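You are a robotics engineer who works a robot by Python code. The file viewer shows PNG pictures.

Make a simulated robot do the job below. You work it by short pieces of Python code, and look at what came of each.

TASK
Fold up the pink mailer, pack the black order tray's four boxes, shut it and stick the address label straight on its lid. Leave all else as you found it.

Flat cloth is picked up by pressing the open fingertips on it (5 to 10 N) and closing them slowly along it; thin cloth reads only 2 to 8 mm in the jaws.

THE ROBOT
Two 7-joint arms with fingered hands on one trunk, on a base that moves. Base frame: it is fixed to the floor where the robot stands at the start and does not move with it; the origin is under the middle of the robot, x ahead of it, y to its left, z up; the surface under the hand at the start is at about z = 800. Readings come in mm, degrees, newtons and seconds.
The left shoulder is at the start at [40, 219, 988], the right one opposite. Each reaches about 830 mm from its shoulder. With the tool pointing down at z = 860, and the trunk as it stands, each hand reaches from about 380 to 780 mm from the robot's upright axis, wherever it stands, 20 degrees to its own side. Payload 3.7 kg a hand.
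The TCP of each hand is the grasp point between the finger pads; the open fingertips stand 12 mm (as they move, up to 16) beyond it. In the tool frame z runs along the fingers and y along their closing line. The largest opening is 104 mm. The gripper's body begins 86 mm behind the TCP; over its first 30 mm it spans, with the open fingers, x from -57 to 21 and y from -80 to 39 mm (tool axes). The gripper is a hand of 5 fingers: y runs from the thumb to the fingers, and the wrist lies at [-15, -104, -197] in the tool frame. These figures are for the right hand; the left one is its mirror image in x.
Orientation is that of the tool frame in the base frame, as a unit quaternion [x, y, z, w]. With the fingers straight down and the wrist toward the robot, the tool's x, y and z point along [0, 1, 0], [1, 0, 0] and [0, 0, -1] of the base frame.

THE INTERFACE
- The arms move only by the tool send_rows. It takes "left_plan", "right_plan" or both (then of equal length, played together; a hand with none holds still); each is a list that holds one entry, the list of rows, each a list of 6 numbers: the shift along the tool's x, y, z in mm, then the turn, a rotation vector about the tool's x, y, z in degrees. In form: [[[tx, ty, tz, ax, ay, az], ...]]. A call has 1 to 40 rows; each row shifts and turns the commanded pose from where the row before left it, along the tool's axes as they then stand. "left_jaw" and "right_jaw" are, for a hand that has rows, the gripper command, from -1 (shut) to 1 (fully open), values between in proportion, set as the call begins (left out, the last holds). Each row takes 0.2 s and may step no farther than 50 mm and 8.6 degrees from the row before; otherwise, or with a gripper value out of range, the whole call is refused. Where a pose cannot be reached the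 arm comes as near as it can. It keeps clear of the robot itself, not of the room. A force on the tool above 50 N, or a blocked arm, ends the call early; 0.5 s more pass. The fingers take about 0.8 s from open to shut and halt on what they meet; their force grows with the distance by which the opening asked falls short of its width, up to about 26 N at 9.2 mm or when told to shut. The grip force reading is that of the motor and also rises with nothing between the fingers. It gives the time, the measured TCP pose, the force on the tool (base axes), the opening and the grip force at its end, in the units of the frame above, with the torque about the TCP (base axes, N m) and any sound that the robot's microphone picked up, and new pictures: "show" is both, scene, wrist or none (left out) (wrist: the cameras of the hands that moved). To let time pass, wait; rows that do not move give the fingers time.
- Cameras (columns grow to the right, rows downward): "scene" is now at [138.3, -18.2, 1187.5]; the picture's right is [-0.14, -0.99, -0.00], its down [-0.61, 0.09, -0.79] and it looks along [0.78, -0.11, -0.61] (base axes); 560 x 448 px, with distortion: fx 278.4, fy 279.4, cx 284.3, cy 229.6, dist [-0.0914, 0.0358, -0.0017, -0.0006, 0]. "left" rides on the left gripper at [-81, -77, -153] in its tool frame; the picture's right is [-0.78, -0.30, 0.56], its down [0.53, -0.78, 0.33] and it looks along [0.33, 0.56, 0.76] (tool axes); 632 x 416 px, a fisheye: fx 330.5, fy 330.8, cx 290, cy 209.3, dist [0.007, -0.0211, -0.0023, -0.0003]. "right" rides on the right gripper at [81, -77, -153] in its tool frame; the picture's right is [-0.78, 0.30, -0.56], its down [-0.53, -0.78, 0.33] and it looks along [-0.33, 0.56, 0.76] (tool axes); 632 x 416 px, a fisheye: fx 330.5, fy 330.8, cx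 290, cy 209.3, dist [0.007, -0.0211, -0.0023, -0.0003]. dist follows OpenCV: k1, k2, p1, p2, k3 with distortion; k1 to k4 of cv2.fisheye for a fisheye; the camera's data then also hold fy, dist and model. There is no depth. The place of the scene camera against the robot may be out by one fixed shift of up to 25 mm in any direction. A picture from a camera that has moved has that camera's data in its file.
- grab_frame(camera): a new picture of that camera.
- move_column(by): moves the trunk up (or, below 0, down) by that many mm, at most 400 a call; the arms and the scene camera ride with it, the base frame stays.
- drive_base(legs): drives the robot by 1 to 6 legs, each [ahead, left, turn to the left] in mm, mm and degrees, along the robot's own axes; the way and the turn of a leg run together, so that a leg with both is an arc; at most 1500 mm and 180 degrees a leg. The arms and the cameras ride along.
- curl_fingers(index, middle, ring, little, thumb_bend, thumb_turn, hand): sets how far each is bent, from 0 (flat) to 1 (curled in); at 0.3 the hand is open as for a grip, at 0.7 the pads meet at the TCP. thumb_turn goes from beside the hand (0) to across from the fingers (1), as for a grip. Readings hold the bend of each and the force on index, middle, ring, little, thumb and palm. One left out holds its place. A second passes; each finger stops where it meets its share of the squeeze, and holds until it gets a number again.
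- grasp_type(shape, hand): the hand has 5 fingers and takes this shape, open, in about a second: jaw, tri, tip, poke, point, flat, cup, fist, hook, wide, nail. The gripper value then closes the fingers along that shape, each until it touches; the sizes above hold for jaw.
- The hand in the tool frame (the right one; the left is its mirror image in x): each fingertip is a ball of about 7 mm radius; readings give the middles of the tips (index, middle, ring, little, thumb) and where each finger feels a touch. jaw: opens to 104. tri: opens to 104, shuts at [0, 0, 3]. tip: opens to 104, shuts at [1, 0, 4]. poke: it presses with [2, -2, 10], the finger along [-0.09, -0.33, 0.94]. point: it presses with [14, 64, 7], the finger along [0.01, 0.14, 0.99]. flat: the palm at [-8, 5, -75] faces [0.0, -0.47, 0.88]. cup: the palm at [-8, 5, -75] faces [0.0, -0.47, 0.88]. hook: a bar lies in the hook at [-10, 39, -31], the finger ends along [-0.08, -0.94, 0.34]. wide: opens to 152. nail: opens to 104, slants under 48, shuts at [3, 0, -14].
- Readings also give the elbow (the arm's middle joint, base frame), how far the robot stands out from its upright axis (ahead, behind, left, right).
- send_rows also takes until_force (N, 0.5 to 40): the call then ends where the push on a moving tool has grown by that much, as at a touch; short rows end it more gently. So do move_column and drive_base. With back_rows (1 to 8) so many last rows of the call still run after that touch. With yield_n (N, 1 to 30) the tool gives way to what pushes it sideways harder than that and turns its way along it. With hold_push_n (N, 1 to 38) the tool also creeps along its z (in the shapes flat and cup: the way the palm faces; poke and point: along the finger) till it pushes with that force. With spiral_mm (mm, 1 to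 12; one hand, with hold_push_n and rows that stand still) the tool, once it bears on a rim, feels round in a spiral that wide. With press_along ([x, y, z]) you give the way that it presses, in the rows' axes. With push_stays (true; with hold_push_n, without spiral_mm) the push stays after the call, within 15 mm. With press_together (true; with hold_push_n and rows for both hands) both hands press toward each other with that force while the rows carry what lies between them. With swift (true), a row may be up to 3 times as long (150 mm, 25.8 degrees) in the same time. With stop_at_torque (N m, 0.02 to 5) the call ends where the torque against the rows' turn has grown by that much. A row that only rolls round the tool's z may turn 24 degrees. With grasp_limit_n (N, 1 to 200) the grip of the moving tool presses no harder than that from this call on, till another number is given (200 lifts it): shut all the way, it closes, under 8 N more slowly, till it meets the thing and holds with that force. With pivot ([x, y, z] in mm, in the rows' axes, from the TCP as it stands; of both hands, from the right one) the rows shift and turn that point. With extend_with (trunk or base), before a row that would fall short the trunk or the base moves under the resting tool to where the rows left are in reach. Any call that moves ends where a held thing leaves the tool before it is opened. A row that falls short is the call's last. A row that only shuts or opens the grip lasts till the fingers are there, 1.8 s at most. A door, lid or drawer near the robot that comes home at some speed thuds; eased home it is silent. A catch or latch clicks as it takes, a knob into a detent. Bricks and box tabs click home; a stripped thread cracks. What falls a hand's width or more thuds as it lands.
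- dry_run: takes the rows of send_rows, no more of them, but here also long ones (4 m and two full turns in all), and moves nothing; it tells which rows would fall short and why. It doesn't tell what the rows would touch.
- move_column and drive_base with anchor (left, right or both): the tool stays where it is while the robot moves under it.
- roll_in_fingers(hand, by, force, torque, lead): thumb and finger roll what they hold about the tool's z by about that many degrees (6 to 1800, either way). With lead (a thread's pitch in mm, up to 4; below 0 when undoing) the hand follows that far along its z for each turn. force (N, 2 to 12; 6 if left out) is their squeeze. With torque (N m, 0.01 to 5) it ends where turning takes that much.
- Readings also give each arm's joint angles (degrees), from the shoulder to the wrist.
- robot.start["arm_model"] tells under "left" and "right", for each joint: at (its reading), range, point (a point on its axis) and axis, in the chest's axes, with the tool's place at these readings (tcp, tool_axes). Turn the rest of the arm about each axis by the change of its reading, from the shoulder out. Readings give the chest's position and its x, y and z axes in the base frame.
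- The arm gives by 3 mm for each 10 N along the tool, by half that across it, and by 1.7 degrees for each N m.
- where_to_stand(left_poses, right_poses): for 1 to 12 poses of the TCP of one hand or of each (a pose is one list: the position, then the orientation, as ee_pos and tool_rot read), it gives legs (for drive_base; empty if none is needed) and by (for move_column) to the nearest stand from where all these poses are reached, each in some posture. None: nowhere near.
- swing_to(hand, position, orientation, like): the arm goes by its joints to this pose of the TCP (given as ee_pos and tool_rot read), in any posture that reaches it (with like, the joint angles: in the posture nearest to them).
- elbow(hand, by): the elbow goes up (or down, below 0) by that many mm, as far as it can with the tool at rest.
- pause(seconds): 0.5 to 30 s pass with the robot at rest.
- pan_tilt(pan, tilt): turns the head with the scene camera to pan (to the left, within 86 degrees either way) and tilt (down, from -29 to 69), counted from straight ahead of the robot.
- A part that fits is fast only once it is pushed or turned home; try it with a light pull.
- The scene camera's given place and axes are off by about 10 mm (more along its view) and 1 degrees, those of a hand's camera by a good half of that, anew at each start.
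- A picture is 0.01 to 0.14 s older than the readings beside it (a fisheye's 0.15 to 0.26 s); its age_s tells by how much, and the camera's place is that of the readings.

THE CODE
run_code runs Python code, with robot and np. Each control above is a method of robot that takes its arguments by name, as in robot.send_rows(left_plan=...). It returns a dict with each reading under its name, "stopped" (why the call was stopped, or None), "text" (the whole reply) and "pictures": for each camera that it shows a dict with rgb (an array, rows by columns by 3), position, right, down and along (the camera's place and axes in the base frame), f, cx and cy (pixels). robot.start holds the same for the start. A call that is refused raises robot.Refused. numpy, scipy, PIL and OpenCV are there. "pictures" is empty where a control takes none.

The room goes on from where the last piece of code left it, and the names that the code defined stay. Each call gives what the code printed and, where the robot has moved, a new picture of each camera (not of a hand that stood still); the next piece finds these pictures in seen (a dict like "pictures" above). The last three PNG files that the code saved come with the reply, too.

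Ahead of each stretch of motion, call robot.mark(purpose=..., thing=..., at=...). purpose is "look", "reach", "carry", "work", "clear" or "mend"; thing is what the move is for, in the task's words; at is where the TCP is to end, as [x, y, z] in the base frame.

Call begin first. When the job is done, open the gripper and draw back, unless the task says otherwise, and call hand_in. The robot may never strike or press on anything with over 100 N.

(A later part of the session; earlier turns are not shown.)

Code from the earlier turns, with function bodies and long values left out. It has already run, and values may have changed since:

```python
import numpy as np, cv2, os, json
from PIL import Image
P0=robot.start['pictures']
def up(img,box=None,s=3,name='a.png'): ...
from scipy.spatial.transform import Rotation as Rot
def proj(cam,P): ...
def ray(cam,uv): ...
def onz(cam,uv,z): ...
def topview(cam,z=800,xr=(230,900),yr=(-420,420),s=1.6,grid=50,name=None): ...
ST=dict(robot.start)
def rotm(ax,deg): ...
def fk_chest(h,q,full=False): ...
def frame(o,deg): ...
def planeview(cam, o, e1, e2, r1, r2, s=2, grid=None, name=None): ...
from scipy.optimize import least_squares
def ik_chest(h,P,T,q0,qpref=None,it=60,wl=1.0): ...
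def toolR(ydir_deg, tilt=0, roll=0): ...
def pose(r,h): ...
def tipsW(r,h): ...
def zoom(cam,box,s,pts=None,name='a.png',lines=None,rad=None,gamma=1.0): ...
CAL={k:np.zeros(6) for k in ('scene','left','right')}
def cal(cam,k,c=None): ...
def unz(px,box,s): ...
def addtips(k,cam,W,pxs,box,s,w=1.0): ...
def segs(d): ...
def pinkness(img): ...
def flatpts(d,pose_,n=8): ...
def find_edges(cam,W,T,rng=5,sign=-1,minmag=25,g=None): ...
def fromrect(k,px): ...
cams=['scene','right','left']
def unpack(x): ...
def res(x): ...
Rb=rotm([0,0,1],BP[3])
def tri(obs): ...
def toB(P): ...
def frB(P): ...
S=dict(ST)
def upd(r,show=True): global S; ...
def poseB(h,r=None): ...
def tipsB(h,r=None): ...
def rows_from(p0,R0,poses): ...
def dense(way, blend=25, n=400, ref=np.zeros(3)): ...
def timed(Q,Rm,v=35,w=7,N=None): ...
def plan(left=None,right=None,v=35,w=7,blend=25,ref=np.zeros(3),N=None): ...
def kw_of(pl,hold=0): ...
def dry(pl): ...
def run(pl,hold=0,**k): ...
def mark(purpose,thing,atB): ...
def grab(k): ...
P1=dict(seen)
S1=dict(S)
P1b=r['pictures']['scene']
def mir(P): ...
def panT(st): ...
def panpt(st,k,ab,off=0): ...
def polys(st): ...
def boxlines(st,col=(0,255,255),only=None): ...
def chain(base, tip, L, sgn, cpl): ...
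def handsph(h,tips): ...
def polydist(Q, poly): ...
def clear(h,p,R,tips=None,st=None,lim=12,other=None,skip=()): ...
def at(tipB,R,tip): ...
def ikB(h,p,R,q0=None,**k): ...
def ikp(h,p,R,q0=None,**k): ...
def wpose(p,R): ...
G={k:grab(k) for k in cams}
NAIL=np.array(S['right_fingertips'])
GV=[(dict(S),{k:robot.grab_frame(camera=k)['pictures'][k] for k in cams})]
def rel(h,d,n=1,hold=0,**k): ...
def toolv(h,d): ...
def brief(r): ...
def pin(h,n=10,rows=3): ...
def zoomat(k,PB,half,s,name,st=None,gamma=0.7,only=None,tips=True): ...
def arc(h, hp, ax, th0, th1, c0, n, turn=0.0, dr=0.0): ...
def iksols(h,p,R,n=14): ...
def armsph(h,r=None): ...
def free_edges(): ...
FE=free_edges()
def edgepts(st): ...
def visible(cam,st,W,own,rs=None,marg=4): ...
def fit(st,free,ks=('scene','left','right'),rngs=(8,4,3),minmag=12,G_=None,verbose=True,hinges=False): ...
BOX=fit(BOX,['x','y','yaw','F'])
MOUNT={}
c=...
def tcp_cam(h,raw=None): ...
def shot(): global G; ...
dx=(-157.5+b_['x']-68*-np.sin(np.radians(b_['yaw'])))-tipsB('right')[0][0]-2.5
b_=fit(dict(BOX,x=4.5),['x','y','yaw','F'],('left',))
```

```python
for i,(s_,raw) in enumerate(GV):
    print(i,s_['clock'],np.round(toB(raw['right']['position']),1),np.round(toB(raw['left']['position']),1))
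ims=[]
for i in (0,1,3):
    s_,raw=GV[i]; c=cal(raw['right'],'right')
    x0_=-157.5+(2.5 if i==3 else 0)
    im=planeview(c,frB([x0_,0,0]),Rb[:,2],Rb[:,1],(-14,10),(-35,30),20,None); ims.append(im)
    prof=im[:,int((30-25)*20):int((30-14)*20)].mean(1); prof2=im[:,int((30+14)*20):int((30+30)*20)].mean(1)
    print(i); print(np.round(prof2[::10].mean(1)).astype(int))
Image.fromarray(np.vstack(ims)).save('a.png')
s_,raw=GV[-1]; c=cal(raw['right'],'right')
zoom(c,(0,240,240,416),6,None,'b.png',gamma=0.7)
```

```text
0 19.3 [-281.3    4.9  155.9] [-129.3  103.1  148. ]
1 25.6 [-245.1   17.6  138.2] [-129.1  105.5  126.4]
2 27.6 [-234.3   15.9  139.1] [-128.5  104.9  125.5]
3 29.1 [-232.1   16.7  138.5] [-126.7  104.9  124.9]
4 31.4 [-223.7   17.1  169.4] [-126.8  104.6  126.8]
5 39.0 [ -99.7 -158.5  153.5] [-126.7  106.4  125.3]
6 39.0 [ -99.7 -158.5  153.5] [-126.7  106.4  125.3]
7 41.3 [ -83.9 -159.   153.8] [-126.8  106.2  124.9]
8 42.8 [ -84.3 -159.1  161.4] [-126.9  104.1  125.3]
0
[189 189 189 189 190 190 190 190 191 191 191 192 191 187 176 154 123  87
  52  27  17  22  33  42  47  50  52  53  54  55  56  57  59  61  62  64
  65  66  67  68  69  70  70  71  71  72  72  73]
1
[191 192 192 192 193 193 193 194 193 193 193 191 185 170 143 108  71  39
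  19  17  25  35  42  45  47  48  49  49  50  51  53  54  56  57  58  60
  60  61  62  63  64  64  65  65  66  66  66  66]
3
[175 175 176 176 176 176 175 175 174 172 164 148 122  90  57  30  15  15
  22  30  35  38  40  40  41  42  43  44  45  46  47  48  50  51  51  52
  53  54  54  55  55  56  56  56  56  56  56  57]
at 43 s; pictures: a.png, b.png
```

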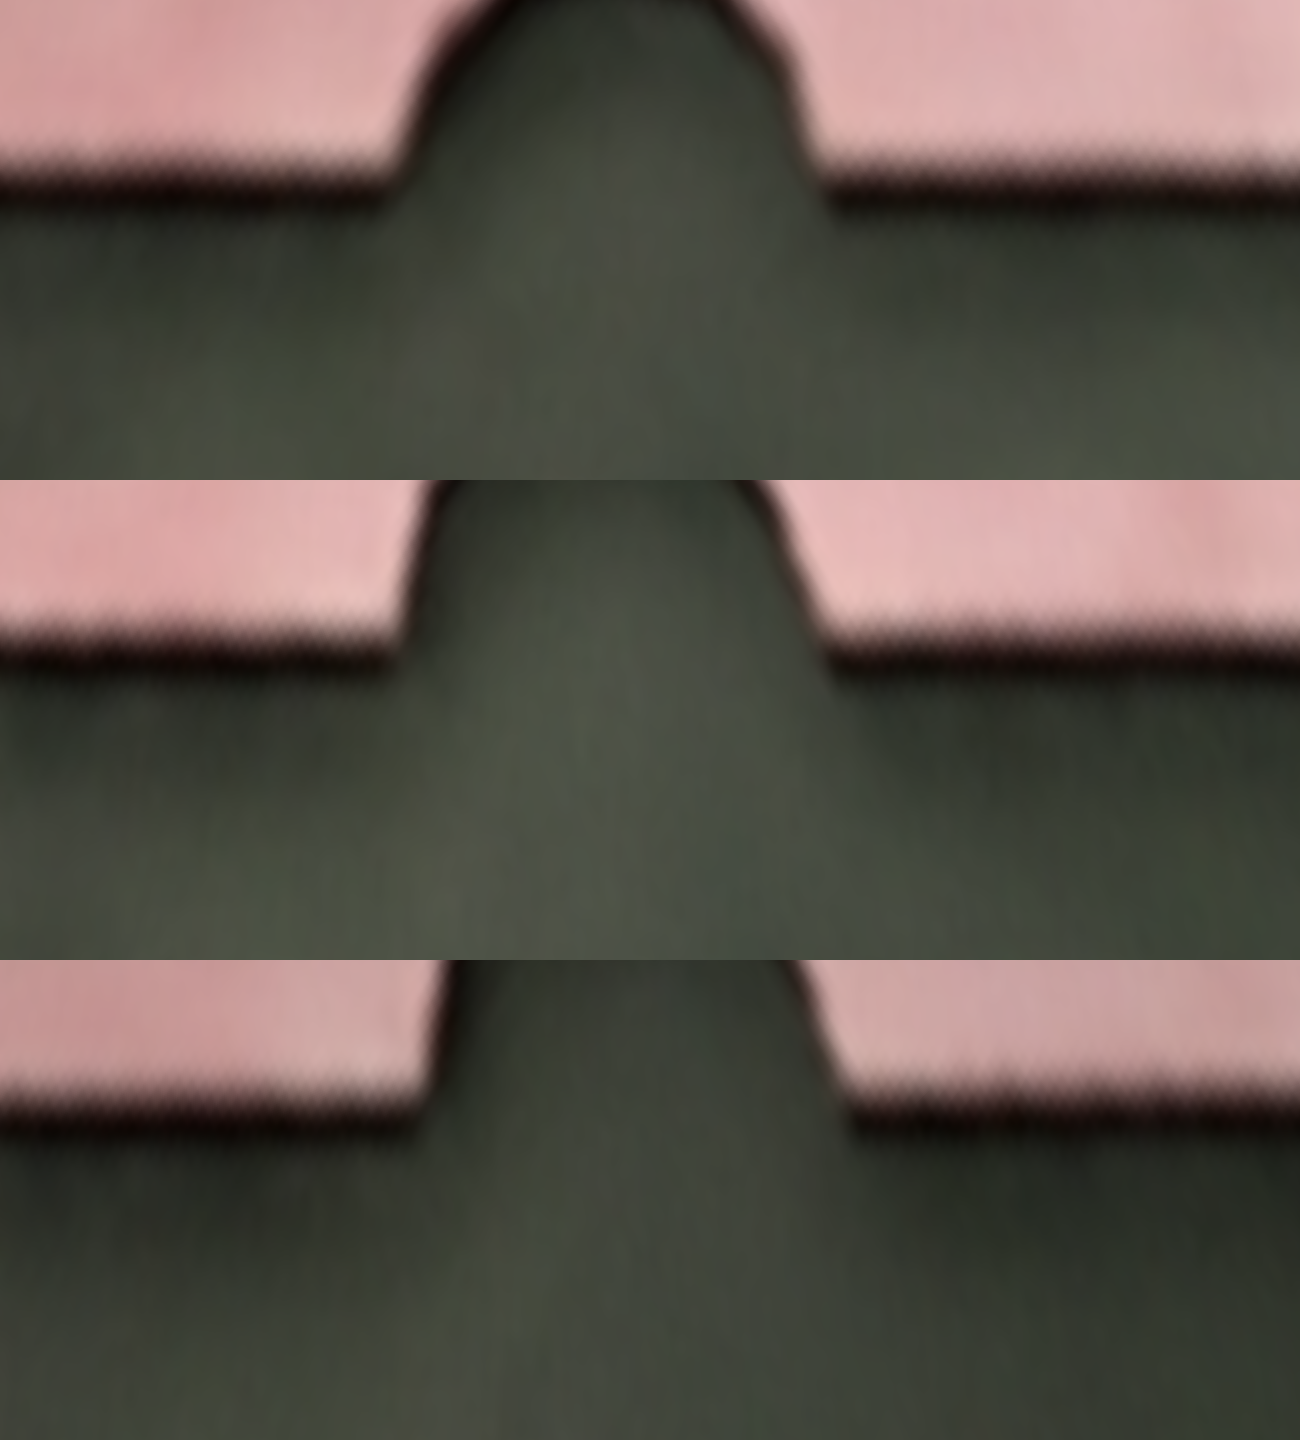

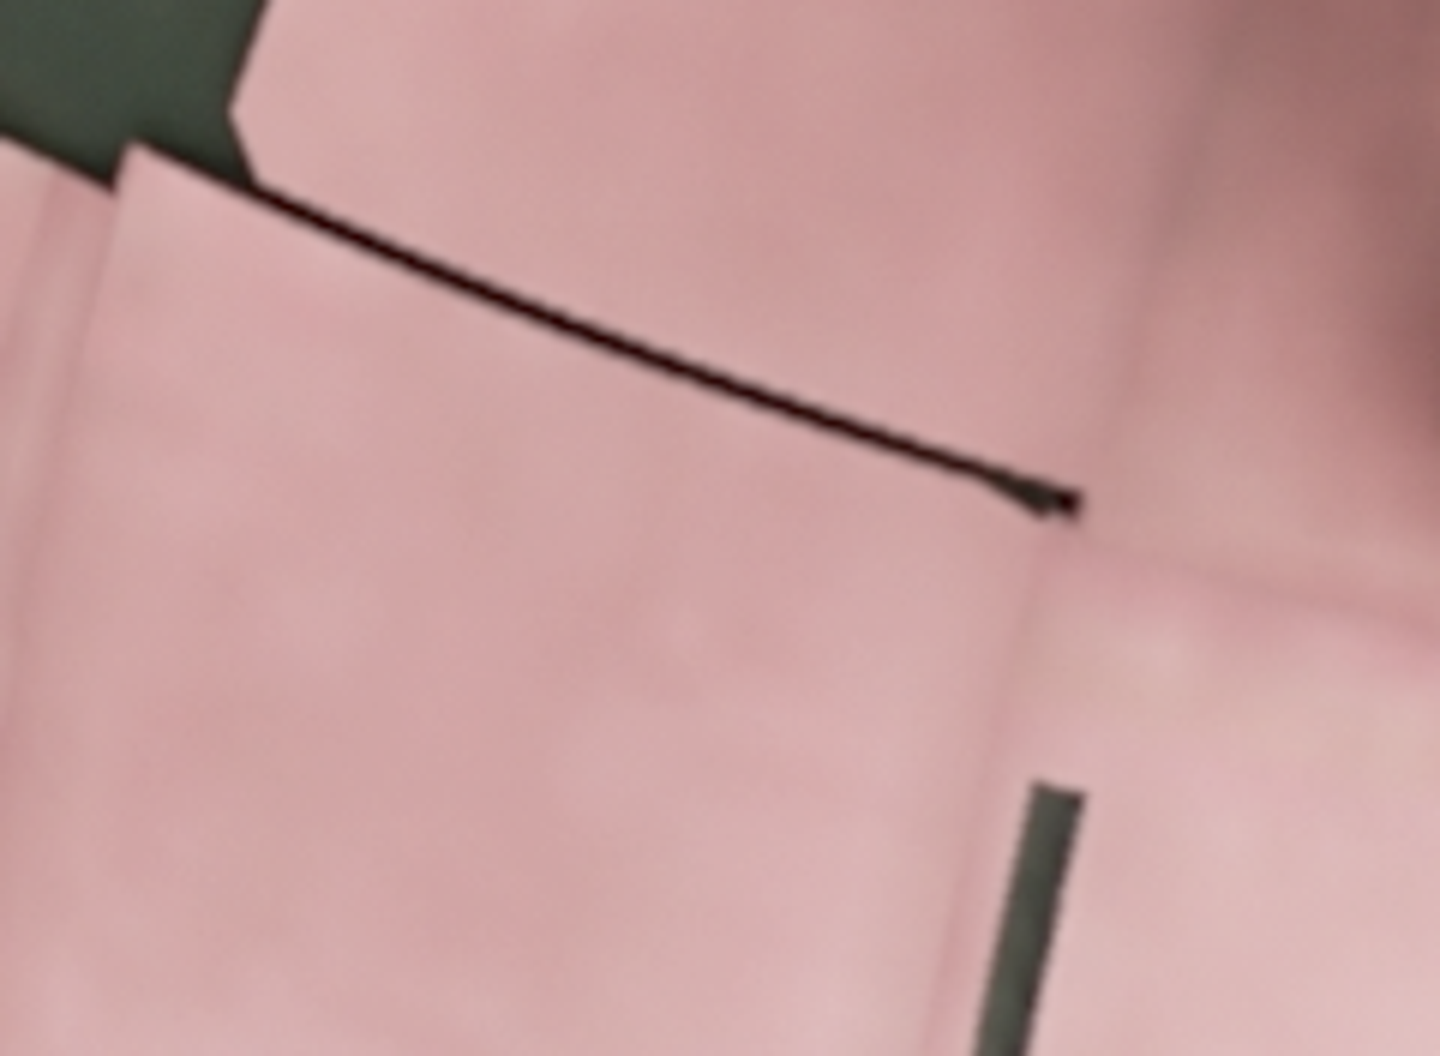

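```python
BOX.update(x=5.0,y=0.,yaw=0.7,F=0.)
TZ=-2.6
OPEN_I=np.array([0.7,57.8,2.6])
ea=panpt(BOX,'F',(-157.5,-68))[0]; print(ea)
tgt=at([ea-13,-68,11],toolR(172,-9),OPEN_I)
mark('mend','pink mailer front wall',tgt[0])
# rise first so that the straightening tips clear the board
p,R=poseB('right')
pl=plan(right=[(p+[6,0,22],R),(tgt[0]+[0,0,8],tgt[1])],N=5,blend=10); 
pl['right']=[(p+[3,0,18],R)]+[(p*(1-f)+tgt[0]*f+[0,0,20*(1-f)+3],tgt[1]) for f in (0.3,0.6,0.85,1.0)]
d_=dry(pl)
r=run(pl,right_jaw=1.0)
print(S['right_fingertips'])
r=pin('left',18,3)
r=rel('right',[0,0,-13],8,until_force=1.5)
shot(); print(np.round(tipsB('right')[0],1)); b_=fit(BOX,['x','y','yaw'],('right',)); b_=fit(BOX,['x','y','yaw'],('left',))
zoomat('right',tipsB('right')[0],(90,70),6,'b.png',BOX,0.45)
```

```text
-151.6574896647244
dry: every row is in reach
right fingertips at the last pose, as now bent (base frame): [[309.0, -140.0, 836.0], [334.0, -138.0, 873.0], [341.0, -123.0, 882.0], [345.0, -113.0, 889.0], [356.0, -157.0, 845.0]]
t 44.3 stopped: None
  > left_touch: [[-3.1, 5.4, 10.4], -, -, -, -]
  left B [ 6.6 35.8  8.9] idx [ 7.  30.4  6.8] thb [-7.4 48.  46.9] F [ 0.5 -0.5 11.1] w 0.2 ff [10.2, 0.1, 0.1, 0.0, 0.1, 0.0] q [ 30  36 -52  98  67 -35 -26]
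  right B [-106.9  -78.7   23.7] idx [-164.2  -71.4   12. ] thb [-48.1 -87.4  31.8] F [-0.1  0.1 -0.5] w 103.5 ff [0.0, 0.0, 0.0, 0.1, 0.0, 0.0] q [  55   23  -73   94   85 -101 -104]
[[0.8, 58.9, 2.2], [-9.2, -4.0, -47.2], [-24.9, -7.0, -55.0], [-35.8, -8.1, -62.4], [0.3, -60.0, 1.7]]
t 45.0 stopped: None
  > left_mean force: [0.68, -0.98, 14.22]
  > left_touch: [[-3.7, 6.0, 10.2], -, -, -, -]
  > right_mean force: [0.21, -0.31, -0.12]
  left B [ 6.5 36.2  8.4] idx [ 7.2 31.4  5.4] thb [-7.7 48.5 46.3] F [ 0.3  0.2 17.1] w 0.2 ff [17.9, 0.0, 0.0, 0.0, 0.1, 0.0] q [ 30  35 -52  97  67 -35 -27]
  right B [-108.7  -78.9   22.8] idx [-166.   -71.6   11.1] thb [-49.9 -87.6  30.9] F [ 0.5 -0.3  0.8] w 103.5 ff [0.0, 0.1, 0.0, 0.0, 0.0, 0.1] q [  55   23  -73   94   85 -101 -104]
t 47.1 stopped: stopped in row 8 (right hand): the force on the tool changed by as much as was asked; the commanded pose now lies on the row's line, as far along as the tool got
  > left_touch: [[-4.4, 6.0, 10.1], -, -, -, -]
  > right_touch: [[-0.2, 58.0, 8.0], -, -, -, -]
  left B [ 6.6 36.2  8.4] idx [ 7.3 31.4  5.4] thb [-7.6 48.5 46.3] F [ 0.3  1.6 18.6] w 0.2 ff [17.7, 0.0, 0.1, 0.0, 0.0, 0.1] q [ 30  35 -52  97  67 -35 -27]
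  right B [-108.6  -78.7   16.2] idx [-165.6  -70.5    5.2] thb [-49.7 -87.2  24.2] F [ 0.6 -1.1  1.5] w 103.9 ff [0.9, 0.0, 0.0, 0.0, 0.1, 0.1] q [  54   23  -73   93   84 -100 -105]
[-165.4  -66.7    5.4]
fit {'x': '3.2±0.9', 'y': '6.3±0.7', 'yaw': '1.3±0.3'} {'right': 25} med 0.28
fit {'x': '5.2±0.2', 'y': '2.5±1.4', 'yaw': '0.7±0.2'} {'left': 50} med 0.14
at 47 s; pictures: scene, right, b.png
```

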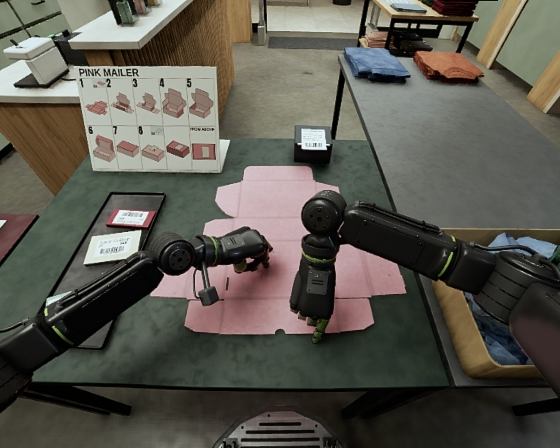

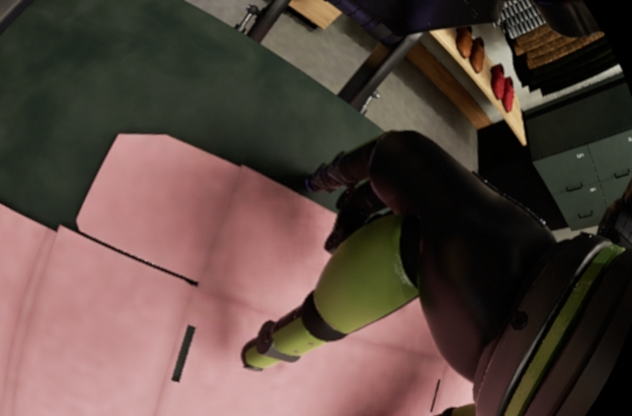

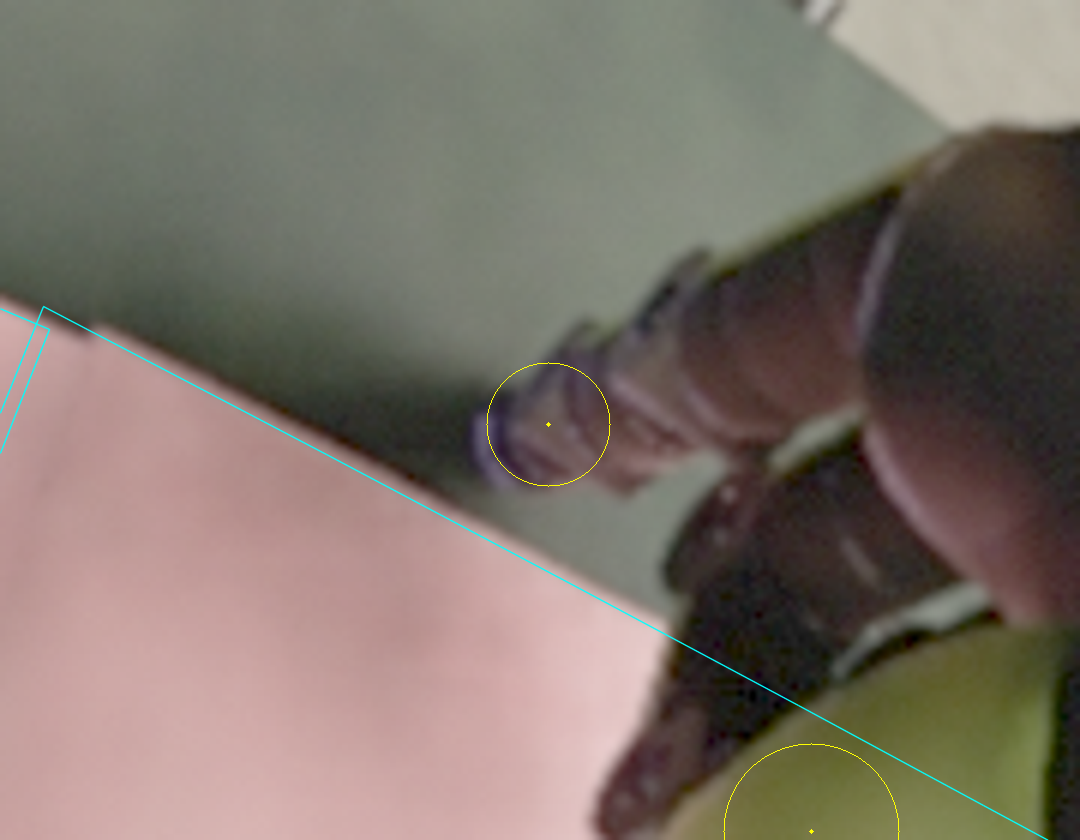

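```python
mark('work','pink mailer front wall',[-98,-78,16])
r=rel('right',[12,0,-0.3],10,until_force=5)
print(S['right_fingertips'][0])
shot(); print(np.round(tipsB('right')[0],1)); b_=fit(BOX,['x','y','yaw'],('right',)); b_=fit(BOX,['x','y','yaw'],('left',))
zoomat('right',tipsB('right')[0],(90,70),6,'b.png',BOX,0.45)
zoomat('left',tipsB('right')[0]+[20,0,0],(100,60),7,'a.png',BOX,0.55)
```

```text
t 49.4 stopped: None
  > left_touch: [[-4.0, 6.5, 9.7], -, -, -, -]
  > right_touch: [[0.1, 57.0, 6.8], -, -, -, -]
  left B [ 6.3 36.5  8.3] idx [ 6.9 31.7  5.3] thb [-7.9 48.8 46.2] F [ 0.3  0.6 17.5] w 0.2 ff [17.5, 0.0, 0.0, 0.0, 0.0, 0.1] q [ 30  35 -52  97  67 -35 -27]
  right B [-97.  -78.3  15.6] idx [-156.   -70.     3.9] thb [-38.1 -86.8  23.5] F [-3.3 -0.9  1. ] w 104.0 ff [2.8, 0.0, 0.0, 0.0, 0.0, 0.0] q [  55   22  -73   90   85 -101 -107]
[0.0, 60.7, 2.0]
[-157.1  -67.     4.5]
fit {'x': '4.9±1.0', 'y': '5.3±0.8', 'yaw': '1.0±0.3'} {'right': 23} med 0.20
fit {'x': '5.2±0.3', 'y': '2.1±1.5', 'yaw': '0.8±0.2'} {'left': 47} med 0.11
at 49 s; pictures: scene, right, b.png, a.png
```

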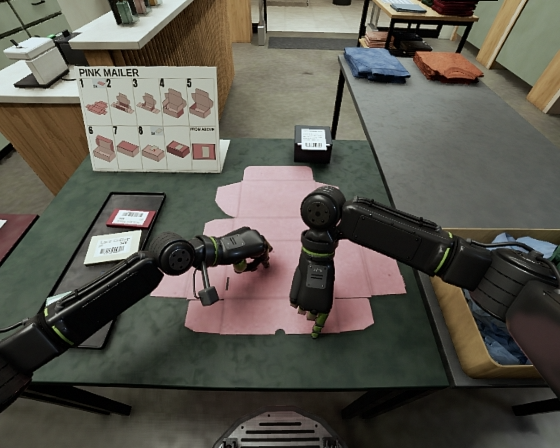

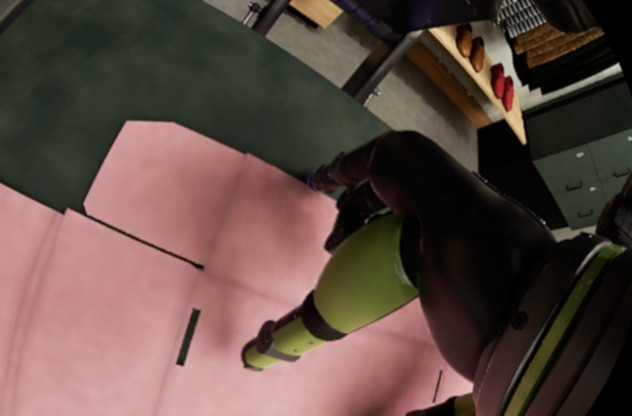

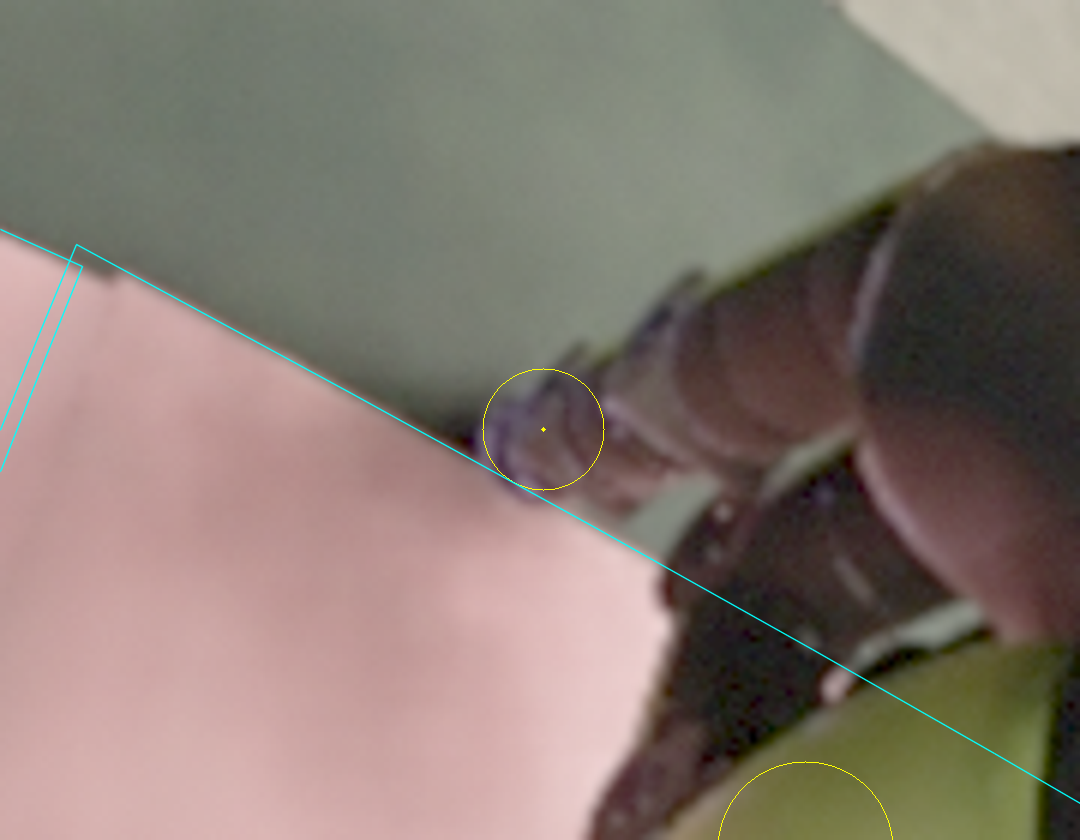

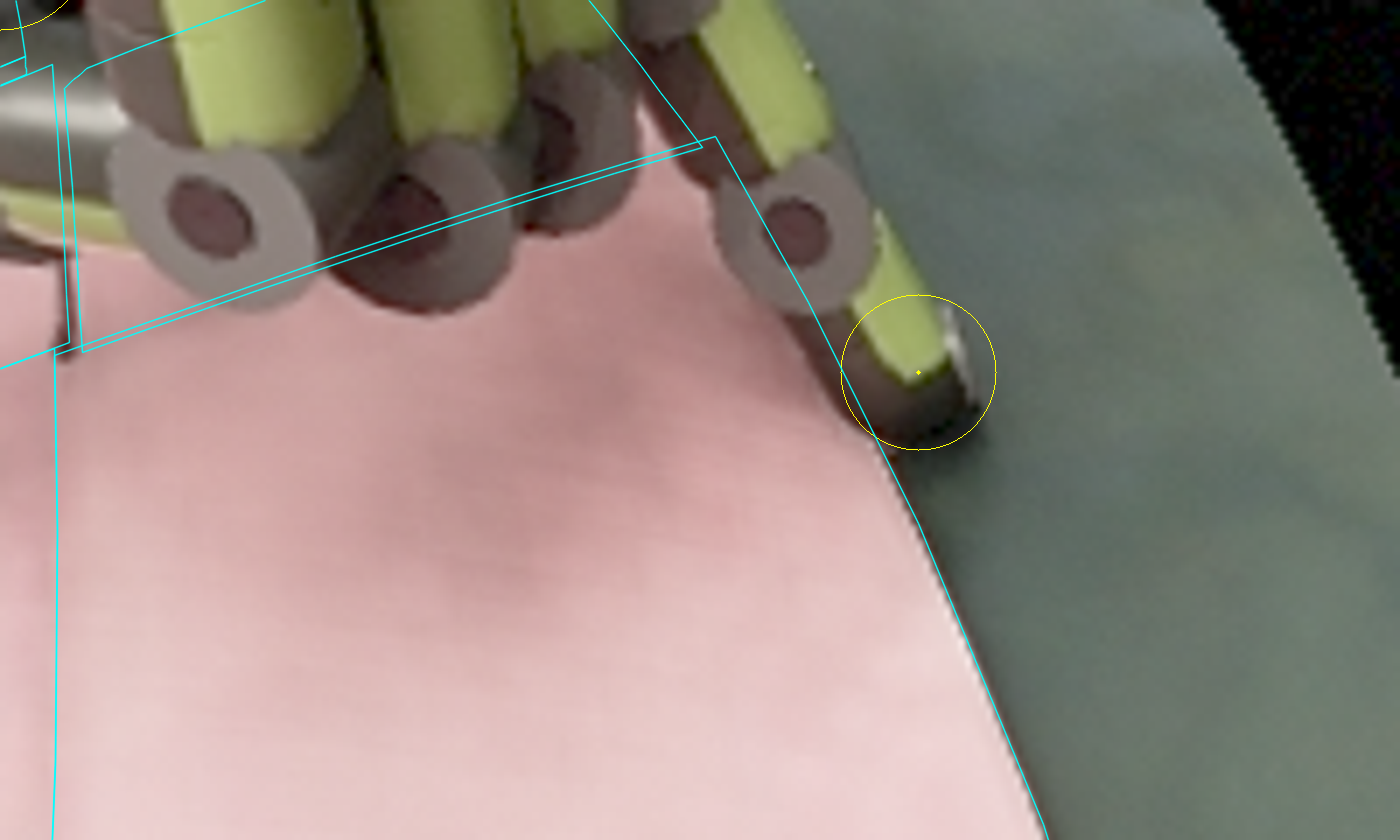

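```python
p,R=poseB('right'); ct=np.array([0,60.7,2.0])+R.T@(6.85*np.array([np.cos(np.radians(35)),0,-np.sin(np.radians(35))])); c0=p+R@ct
out=[]
for i,(dx,dz,ro) in enumerate([(2.5,0,0),(3,0.8,5),(3,1.8,10),(3.2,2.8,15),(3.4,4,20),(3.6,5.5,25),(3.8,8,30)]):
    Ri=rotm([0,1,0],-ro)@R; out.append((c0+[dx,0,dz]-Ri@ct,Ri))
pl={'right':out}; d_=dry(pl)
r=run(pl,hold=2)
print(S['right_fingertips'][0])
shot(); print(np.round(tipsB('right')[0],1)); b_=fit(BOX,['x','y','yaw','F'],('right','left'))
zoomat('right',tipsB('right')[0],(90,70),6,'b.png',BOX,0.45)
zoomat('left',tipsB('right')[0]+[20,0,0],(100,60),7,'a.png',BOX,0.55)
```

```text
dry: every row is in reach
right fingertips at the last pose, as now bent (base frame): [[293.0, -130.0, 811.0], [312.0, -133.0, 890.0], [315.0, -117.0, 899.0], [315.0, -106.0, 906.0], [380.0, -165.0, 886.0]]
t 51.8 stopped: None
  > left_mean force: [0.2, 0.73, 17.8]
  > left_touch: [[-4.1, 7.3, 9.6], -, -, -, -]
  > right_mean force: [0.27, 0.05, -0.05]
  left B [ 6.4 36.5  8.4] idx [ 7.  31.7  5.4] thb [-7.8 48.8 46.3] F [-0.   0.5 18.2] w 0.2 ff [17.8, 0.1, 0.0, 0.0, 0.0, 0.0] q [ 30  36 -52  97  67 -35 -27]
  right B [-106.6  -76.8   48. ] idx [-150.5  -68.6    9.8] thb [-59.6 -85.3  84.3] F [ 1.1 -1.  -0.5] w 104.0 ff [0.0, 0.0, 0.0, 0.0, 0.1, 0.0] q [ 55  29 -79 120  58 -95 -88]
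[-0.3, 58.8, 1.8]
[-152.7  -67.3   10.5]
fit {'x': '5.4±0.3', 'y': '3.7±0.5', 'yaw': '0.7±0.1', 'F': '0.6±1.2'} {'right': 41, 'left': 69} med 0.34
at 52 s; pictures: scene, right, b.png, a.png
```

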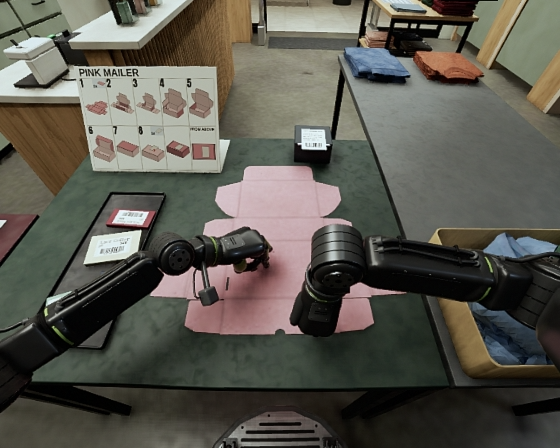

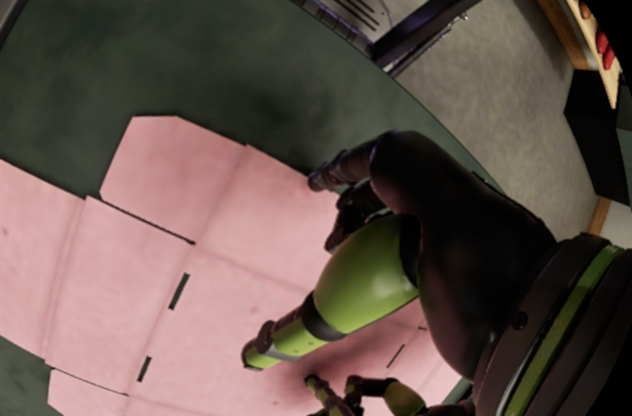

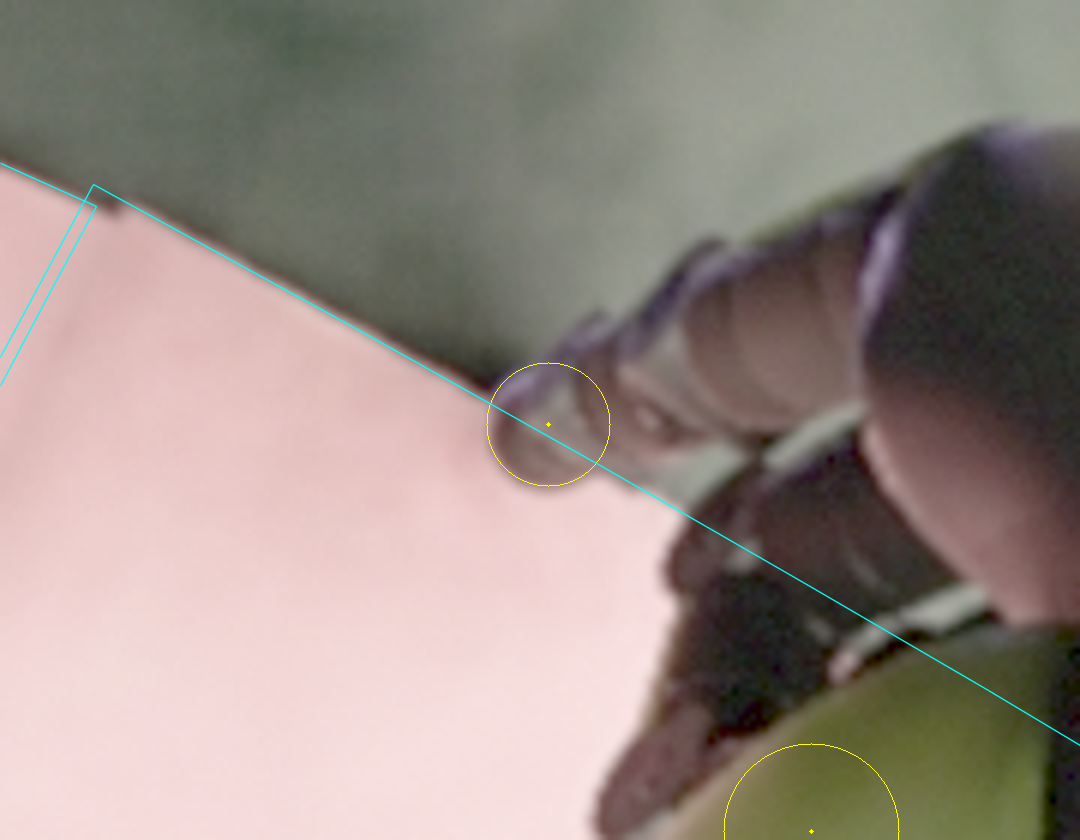

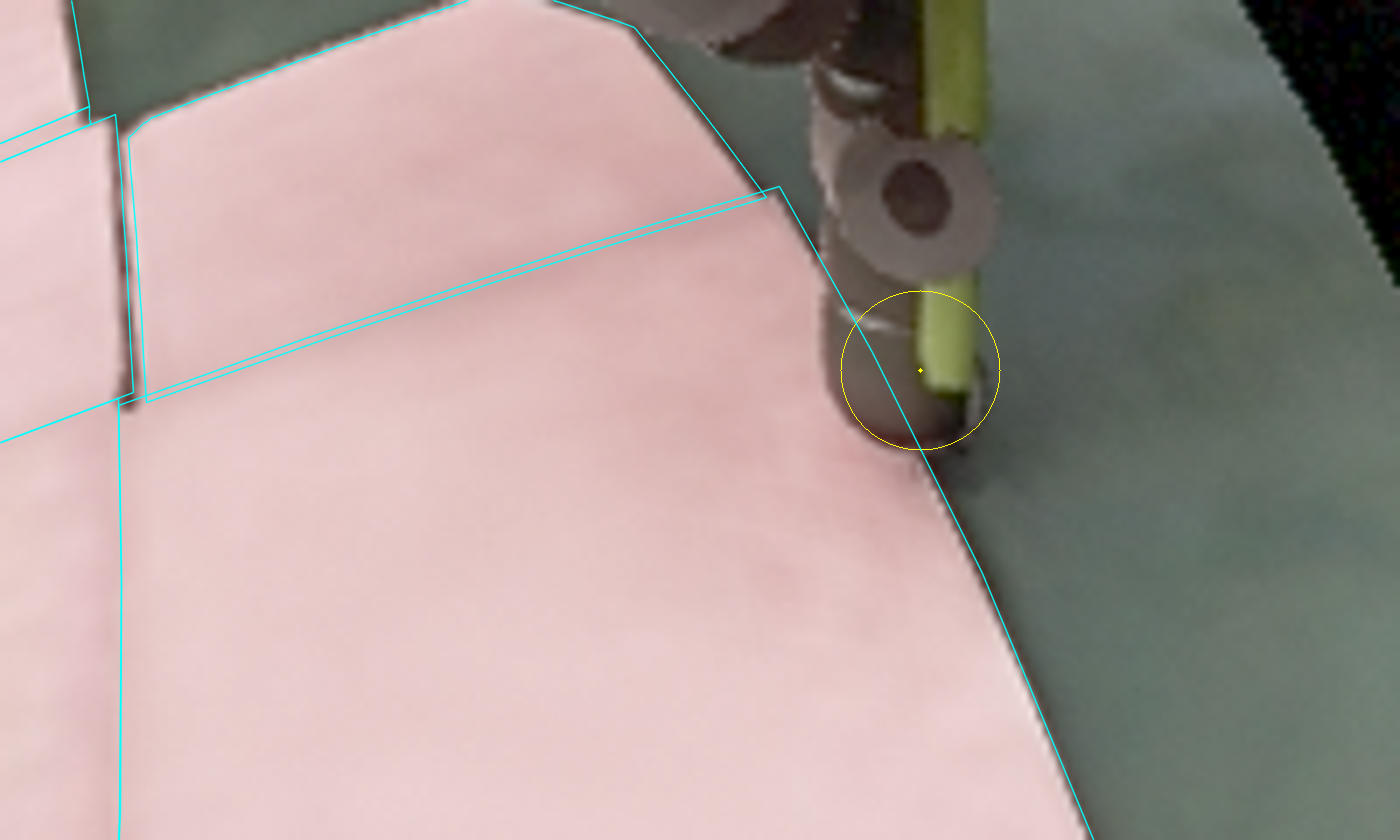

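```python
TZ=-2.2
ims=[planeview(c,frB([0,0,TZ]),Rb[:,0],Rb[:,1],(-300,-200),(-250,250),3,10) for c in (cal(P1b,'scene'),cal(GV[0][1]['right'],'right'),cal(GV[4][1]['right'],'right'),G['right'])]
Image.fromarray(np.vstack(ims)).save('a.png')
zoom(G['right'],None,2.2,None,'b.png',gamma=0.6)
# recalibrate the scene camera over all its views of the flat blank
sv=[(P0['scene'],0),(P1['scene'],0),(P1b,0),(GV[0][1]['scene'],0)]
for c,_ in sv:
    b_=fit(dict(BOX,x=0,y=0,yaw=0),['x','y','z','yaw'],('scene',),G_={'scene':cal(c,'scene')})
```

```text
fit {'x': '-0.0±0.3', 'y': '-0.0±0.3', 'z': '0.2±0.5', 'yaw': '-0.0±0.1'} {'scene': 76} med 0.15
fit {'x': '-0.1±0.3', 'y': '-0.4±0.4', 'z': '-0.4±0.5', 'yaw': '-0.1±0.1'} {'scene': 82} med 0.09
fit {'x': '-2.8±0.4', 'y': '0.2±0.4', 'z': '-0.5±0.6', 'yaw': '-0.0±0.1'} {'scene': 82} med 0.13
fit {'x': '-2.5±0.5', 'y': '0.2±0.5', 'z': '-1.3±0.7', 'yaw': '-0.1±0.1'} {'scene': 87} med 0.14
at 52 s; pictures: a.png, b.png
```

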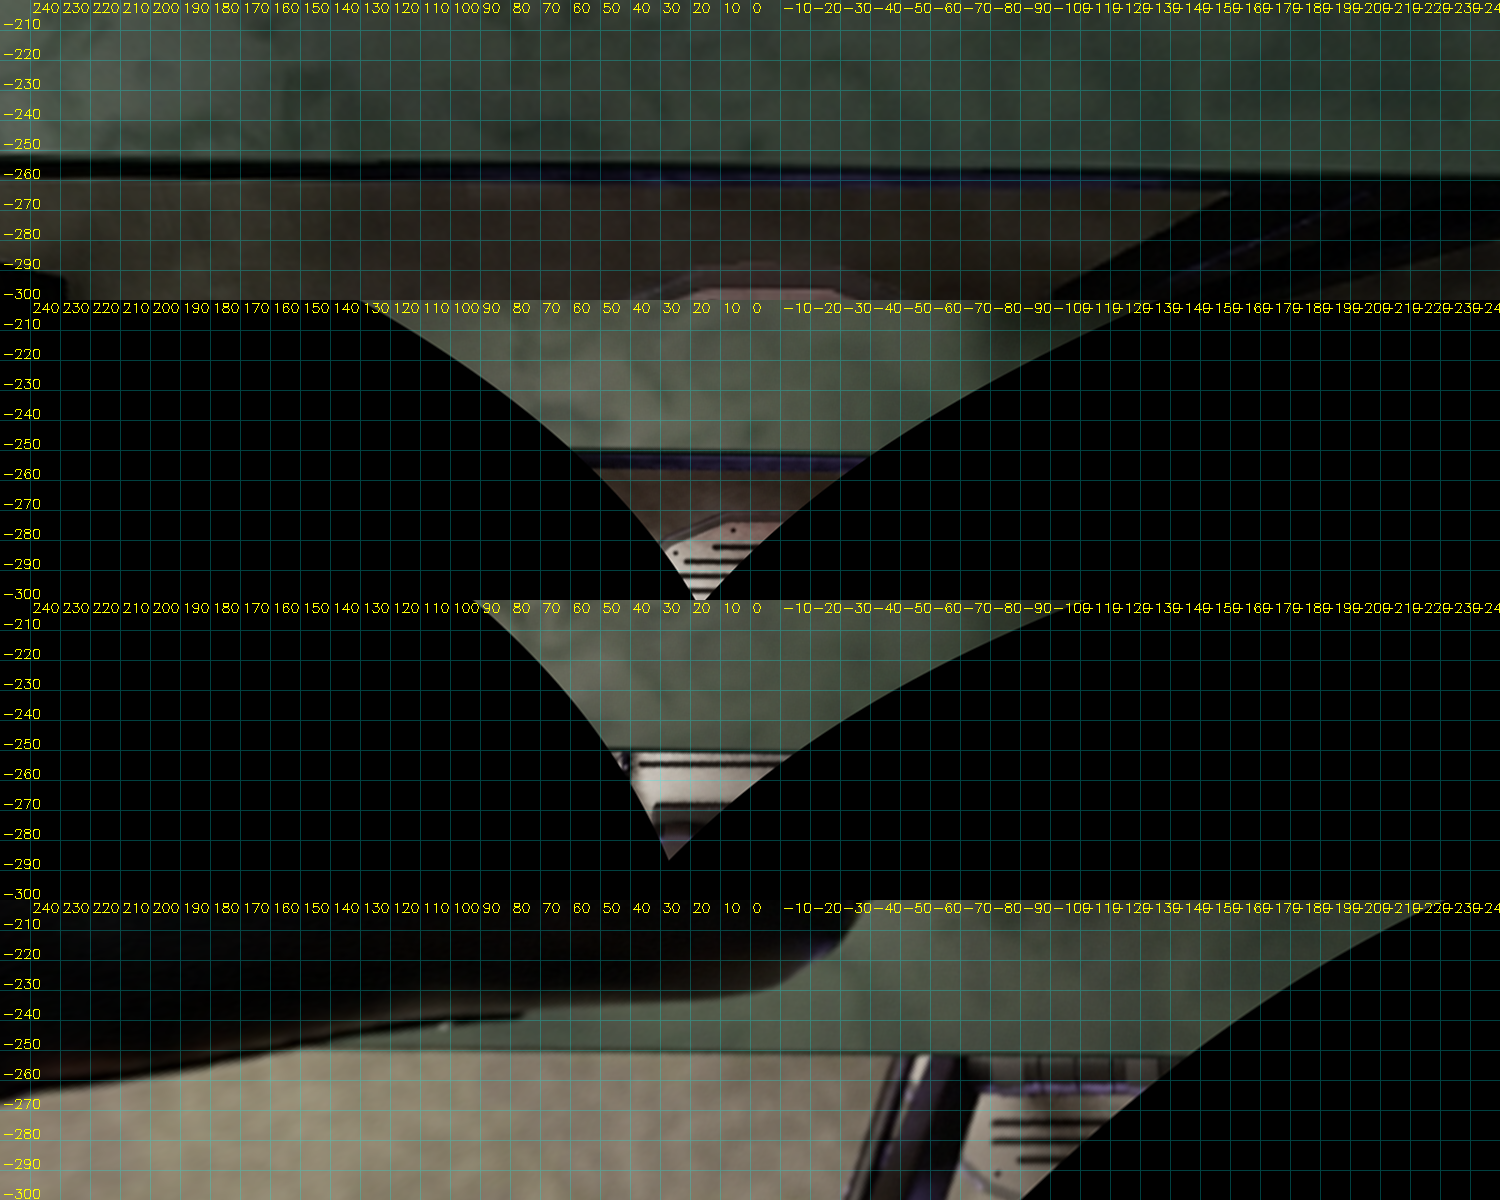

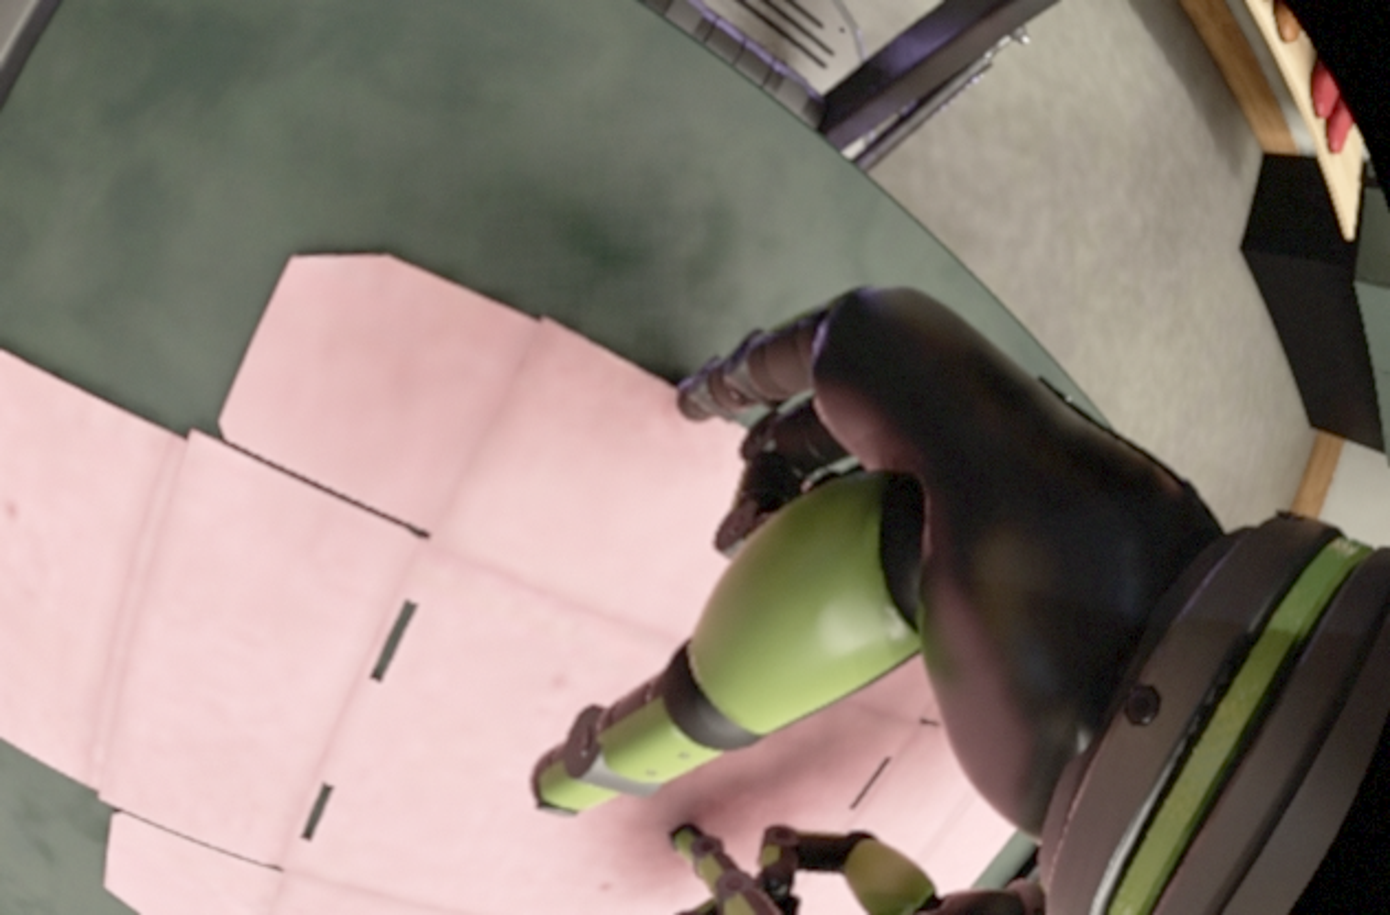

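```python
# scene calibration for the present head pose
c00=CAL['scene'].copy(); st0=dict(BOX,x=0,y=0,yaw=0,F=0); W,D=edgepts(st0); own=[e[0] for e in FE]; hin=np.array([e[3] for e in FE]); obs=[]
for c,rs_ in ((P1b,S1),(GV[0][1]['scene'],GV[0][0])):
    cc=cal(c,'scene'); v=np.where(visible(cc,st0,W,own,rs_)&~hin)[0]; e=find_edges(cc,frB(W[v]),D[v]@Rb.T,3,0,15)
    obs.append((c,frB(W[v[[a[0] for a in e]]]),np.array([a[1] for a in e]),np.array([a[2] for a in e])))
f=lambda x:np.concatenate([((proj(cal(c,'scene',x),P)-uv)*n).sum(1)/0.4 for c,P,uv,n in obs]+[(x-c00)/[.2,.2,.2,3,3,3]])
CAL['scene']=least_squares(f,c00,loss='cauchy').x; print(np.round(CAL['scene'],2))
BOX.update(x=5.2,y=0.5,yaw=0.7)
HOOK=np.array(NAIL); HOOK[0]=[2.3,28.2,-13.8]; HOOK[4]=[1.5,-28.6,-14.6]
pL,RLc=poseB('left'); tipL=np.array(S['left_fingertips'][0]); cL=pL+RLc@tipL
RL2=rotm([0,1,0],12)@rotm([0,0,1],-10)@RLc
endL=at(cL+[-119+1.4,0,2.0],RL2,tipL)
stE=dict(BOX,x=BOX['x']-119)
for F in(110,120,130): print(F,clear('left',*endL,st=dict(stE,F=F)))
ikp('left',*endL)
RH=toolR(172,-32)
pl=plan(left=[at(cL+[-3,0,2.0],RLc,tipL),endL],right=[at([-190,-68,45],RH,HOOK[0]),at([-288,-68,25],RH,HOOK[0]),at([-286,-68,-13],RH,HOOK[0])],N=14,blend=12,ref=np.zeros(3))
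DL=dense([(pL,RLc),at(cL+[-3,0,2.0],RLc,tipL),endL],0,ref=tipL); pl['left']=timed(*DL,N=14)
print(np.round([p+R@tipL for p,R in pl['left']],1)[::3])
print(clear('right',*pl['right'][-1],tips=HOOK,st=stE,other=('left',*endL,None)))
d_=dry(pl)
if 'short' not in d_['text']:
    mark('work','pink mailer (draw to the table edge)',endL[0])
    r=run(pl,right_jaw=-0.19)
    r=pin('left',12,3)
    shot(); BOX=fit(stE,['x','y','yaw'],rngs=(10,5,3))
    zoom(G['right'],None,2.2,tipsW(S,'right'),'b.png',boxlines(BOX),gamma=0.6,rad=7)
    zoom(G['left'],None,2.2,tipsW(S,'right'),'a.png',boxlines(BOX),gamma=0.6,rad=7)
```

```text
[ 0.15  1.12 -0.14 -1.42 15.87  9.17]
110 {'base': ('i2', -0.4), 'table': ('i2', 1.2)}
120 {'base': ('i2', -0.4), 'table': ('i2', 1.2)}
130 {'base': ('i2', -0.4), 'F': ('t0', 0.9), 'table': ('i2', 1.2)}
  left [ 23  42 -52 110  76 -43 -27] err 0 0 margin 34 elbow [-317.  418.  176.] wrist [-122.  199.  162.]
[[   4.6   31.2    6.6]
 [ -22.9   31.2    6.6]
 [ -50.4   31.2    6.6]
 [ -77.9   31.2    6.6]
 [-105.4   31.2    6.6]]
{'F': ('m1', 5.8), 'table': ('i1', -23.2)}
dry: every row is in reach
left fingertips at the last pose, as now bent (base frame): [[353.0, -37.0, 799.0], [369.0, -13.0, 843.0], [386.0, -6.0, 846.0], [399.0, -1.0, 850.0], [354.0, -18.0, 841.0]]
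right fingertips at the last pose, as now bent (base frame): [[148.0, -95.0, 758.0], [177.0, -96.0, 833.0], [181.0, -80.0, 841.0], [182.0, -69.0, 848.0], [243.0, -129.0, 821.0]]
t 55.8 stopped: None
  > left_touch: [[3.1, 5.7, 10.2], -, -, -, -]
  left B [-105.9   36.6    8.5] idx [-106.6   31.8    5.6] thb [-109.8   50.9   48.1] F [ 4.6  3.4 17. ] w 0.2 ff [16.9, 0.1, 0.1, 0.0, 0.0, 0.0] q [ 25  43 -54 110  76 -42 -26]
  right B [-252.6  -73.1  -10.3] idx [-284.   -70.2  -13.2] thb [-237.1  -75.6   17.3] F [ 0.8  0.1 -0.5] w 41.6 ff [0.0, 0.0, 0.0, 0.0, 0.1, 0.0] q [ 46  26 -95 130  48 -95 -69]
t 56.9 stopped: None
  > left_mean force: [4.27, 1.3, 13.37]
  > left_touch: [[3.7, 5.9, 10.7], -, -, -, -]
  > right_mean force: [-0.32, 0.11, 0.14]
  left B [-106.5   37.4    9.8] idx [-106.9   31.8    7.2] thb [-110.3   51.6   49.4] F [ 4.5  1.  11.7] w 0.2 ff [11.9, 0.0, 0.0, 0.0, 0.0, 0.0] q [ 25  43 -54 110  76 -42 -26]
  right B [-252.2  -73.6  -10.1] idx [-283.6  -70.6  -13. ] thb [-236.7  -76.1   17.5] F [ 0.2 -0.1  0. ] w 41.6 ff [0.1, 0.1, 0.0, 0.1, 0.1, 0.1] q [ 46  26 -95 130  48 -95 -69]
fit {'x': '-105.0±0.5', 'y': '4.2±1.9', 'yaw': '-4.2±0.3'} {'scene': 23, 'left': 7, 'right': 3} med 1.06
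at 57 s; pictures: scene, right, left, b.png, a.png
```

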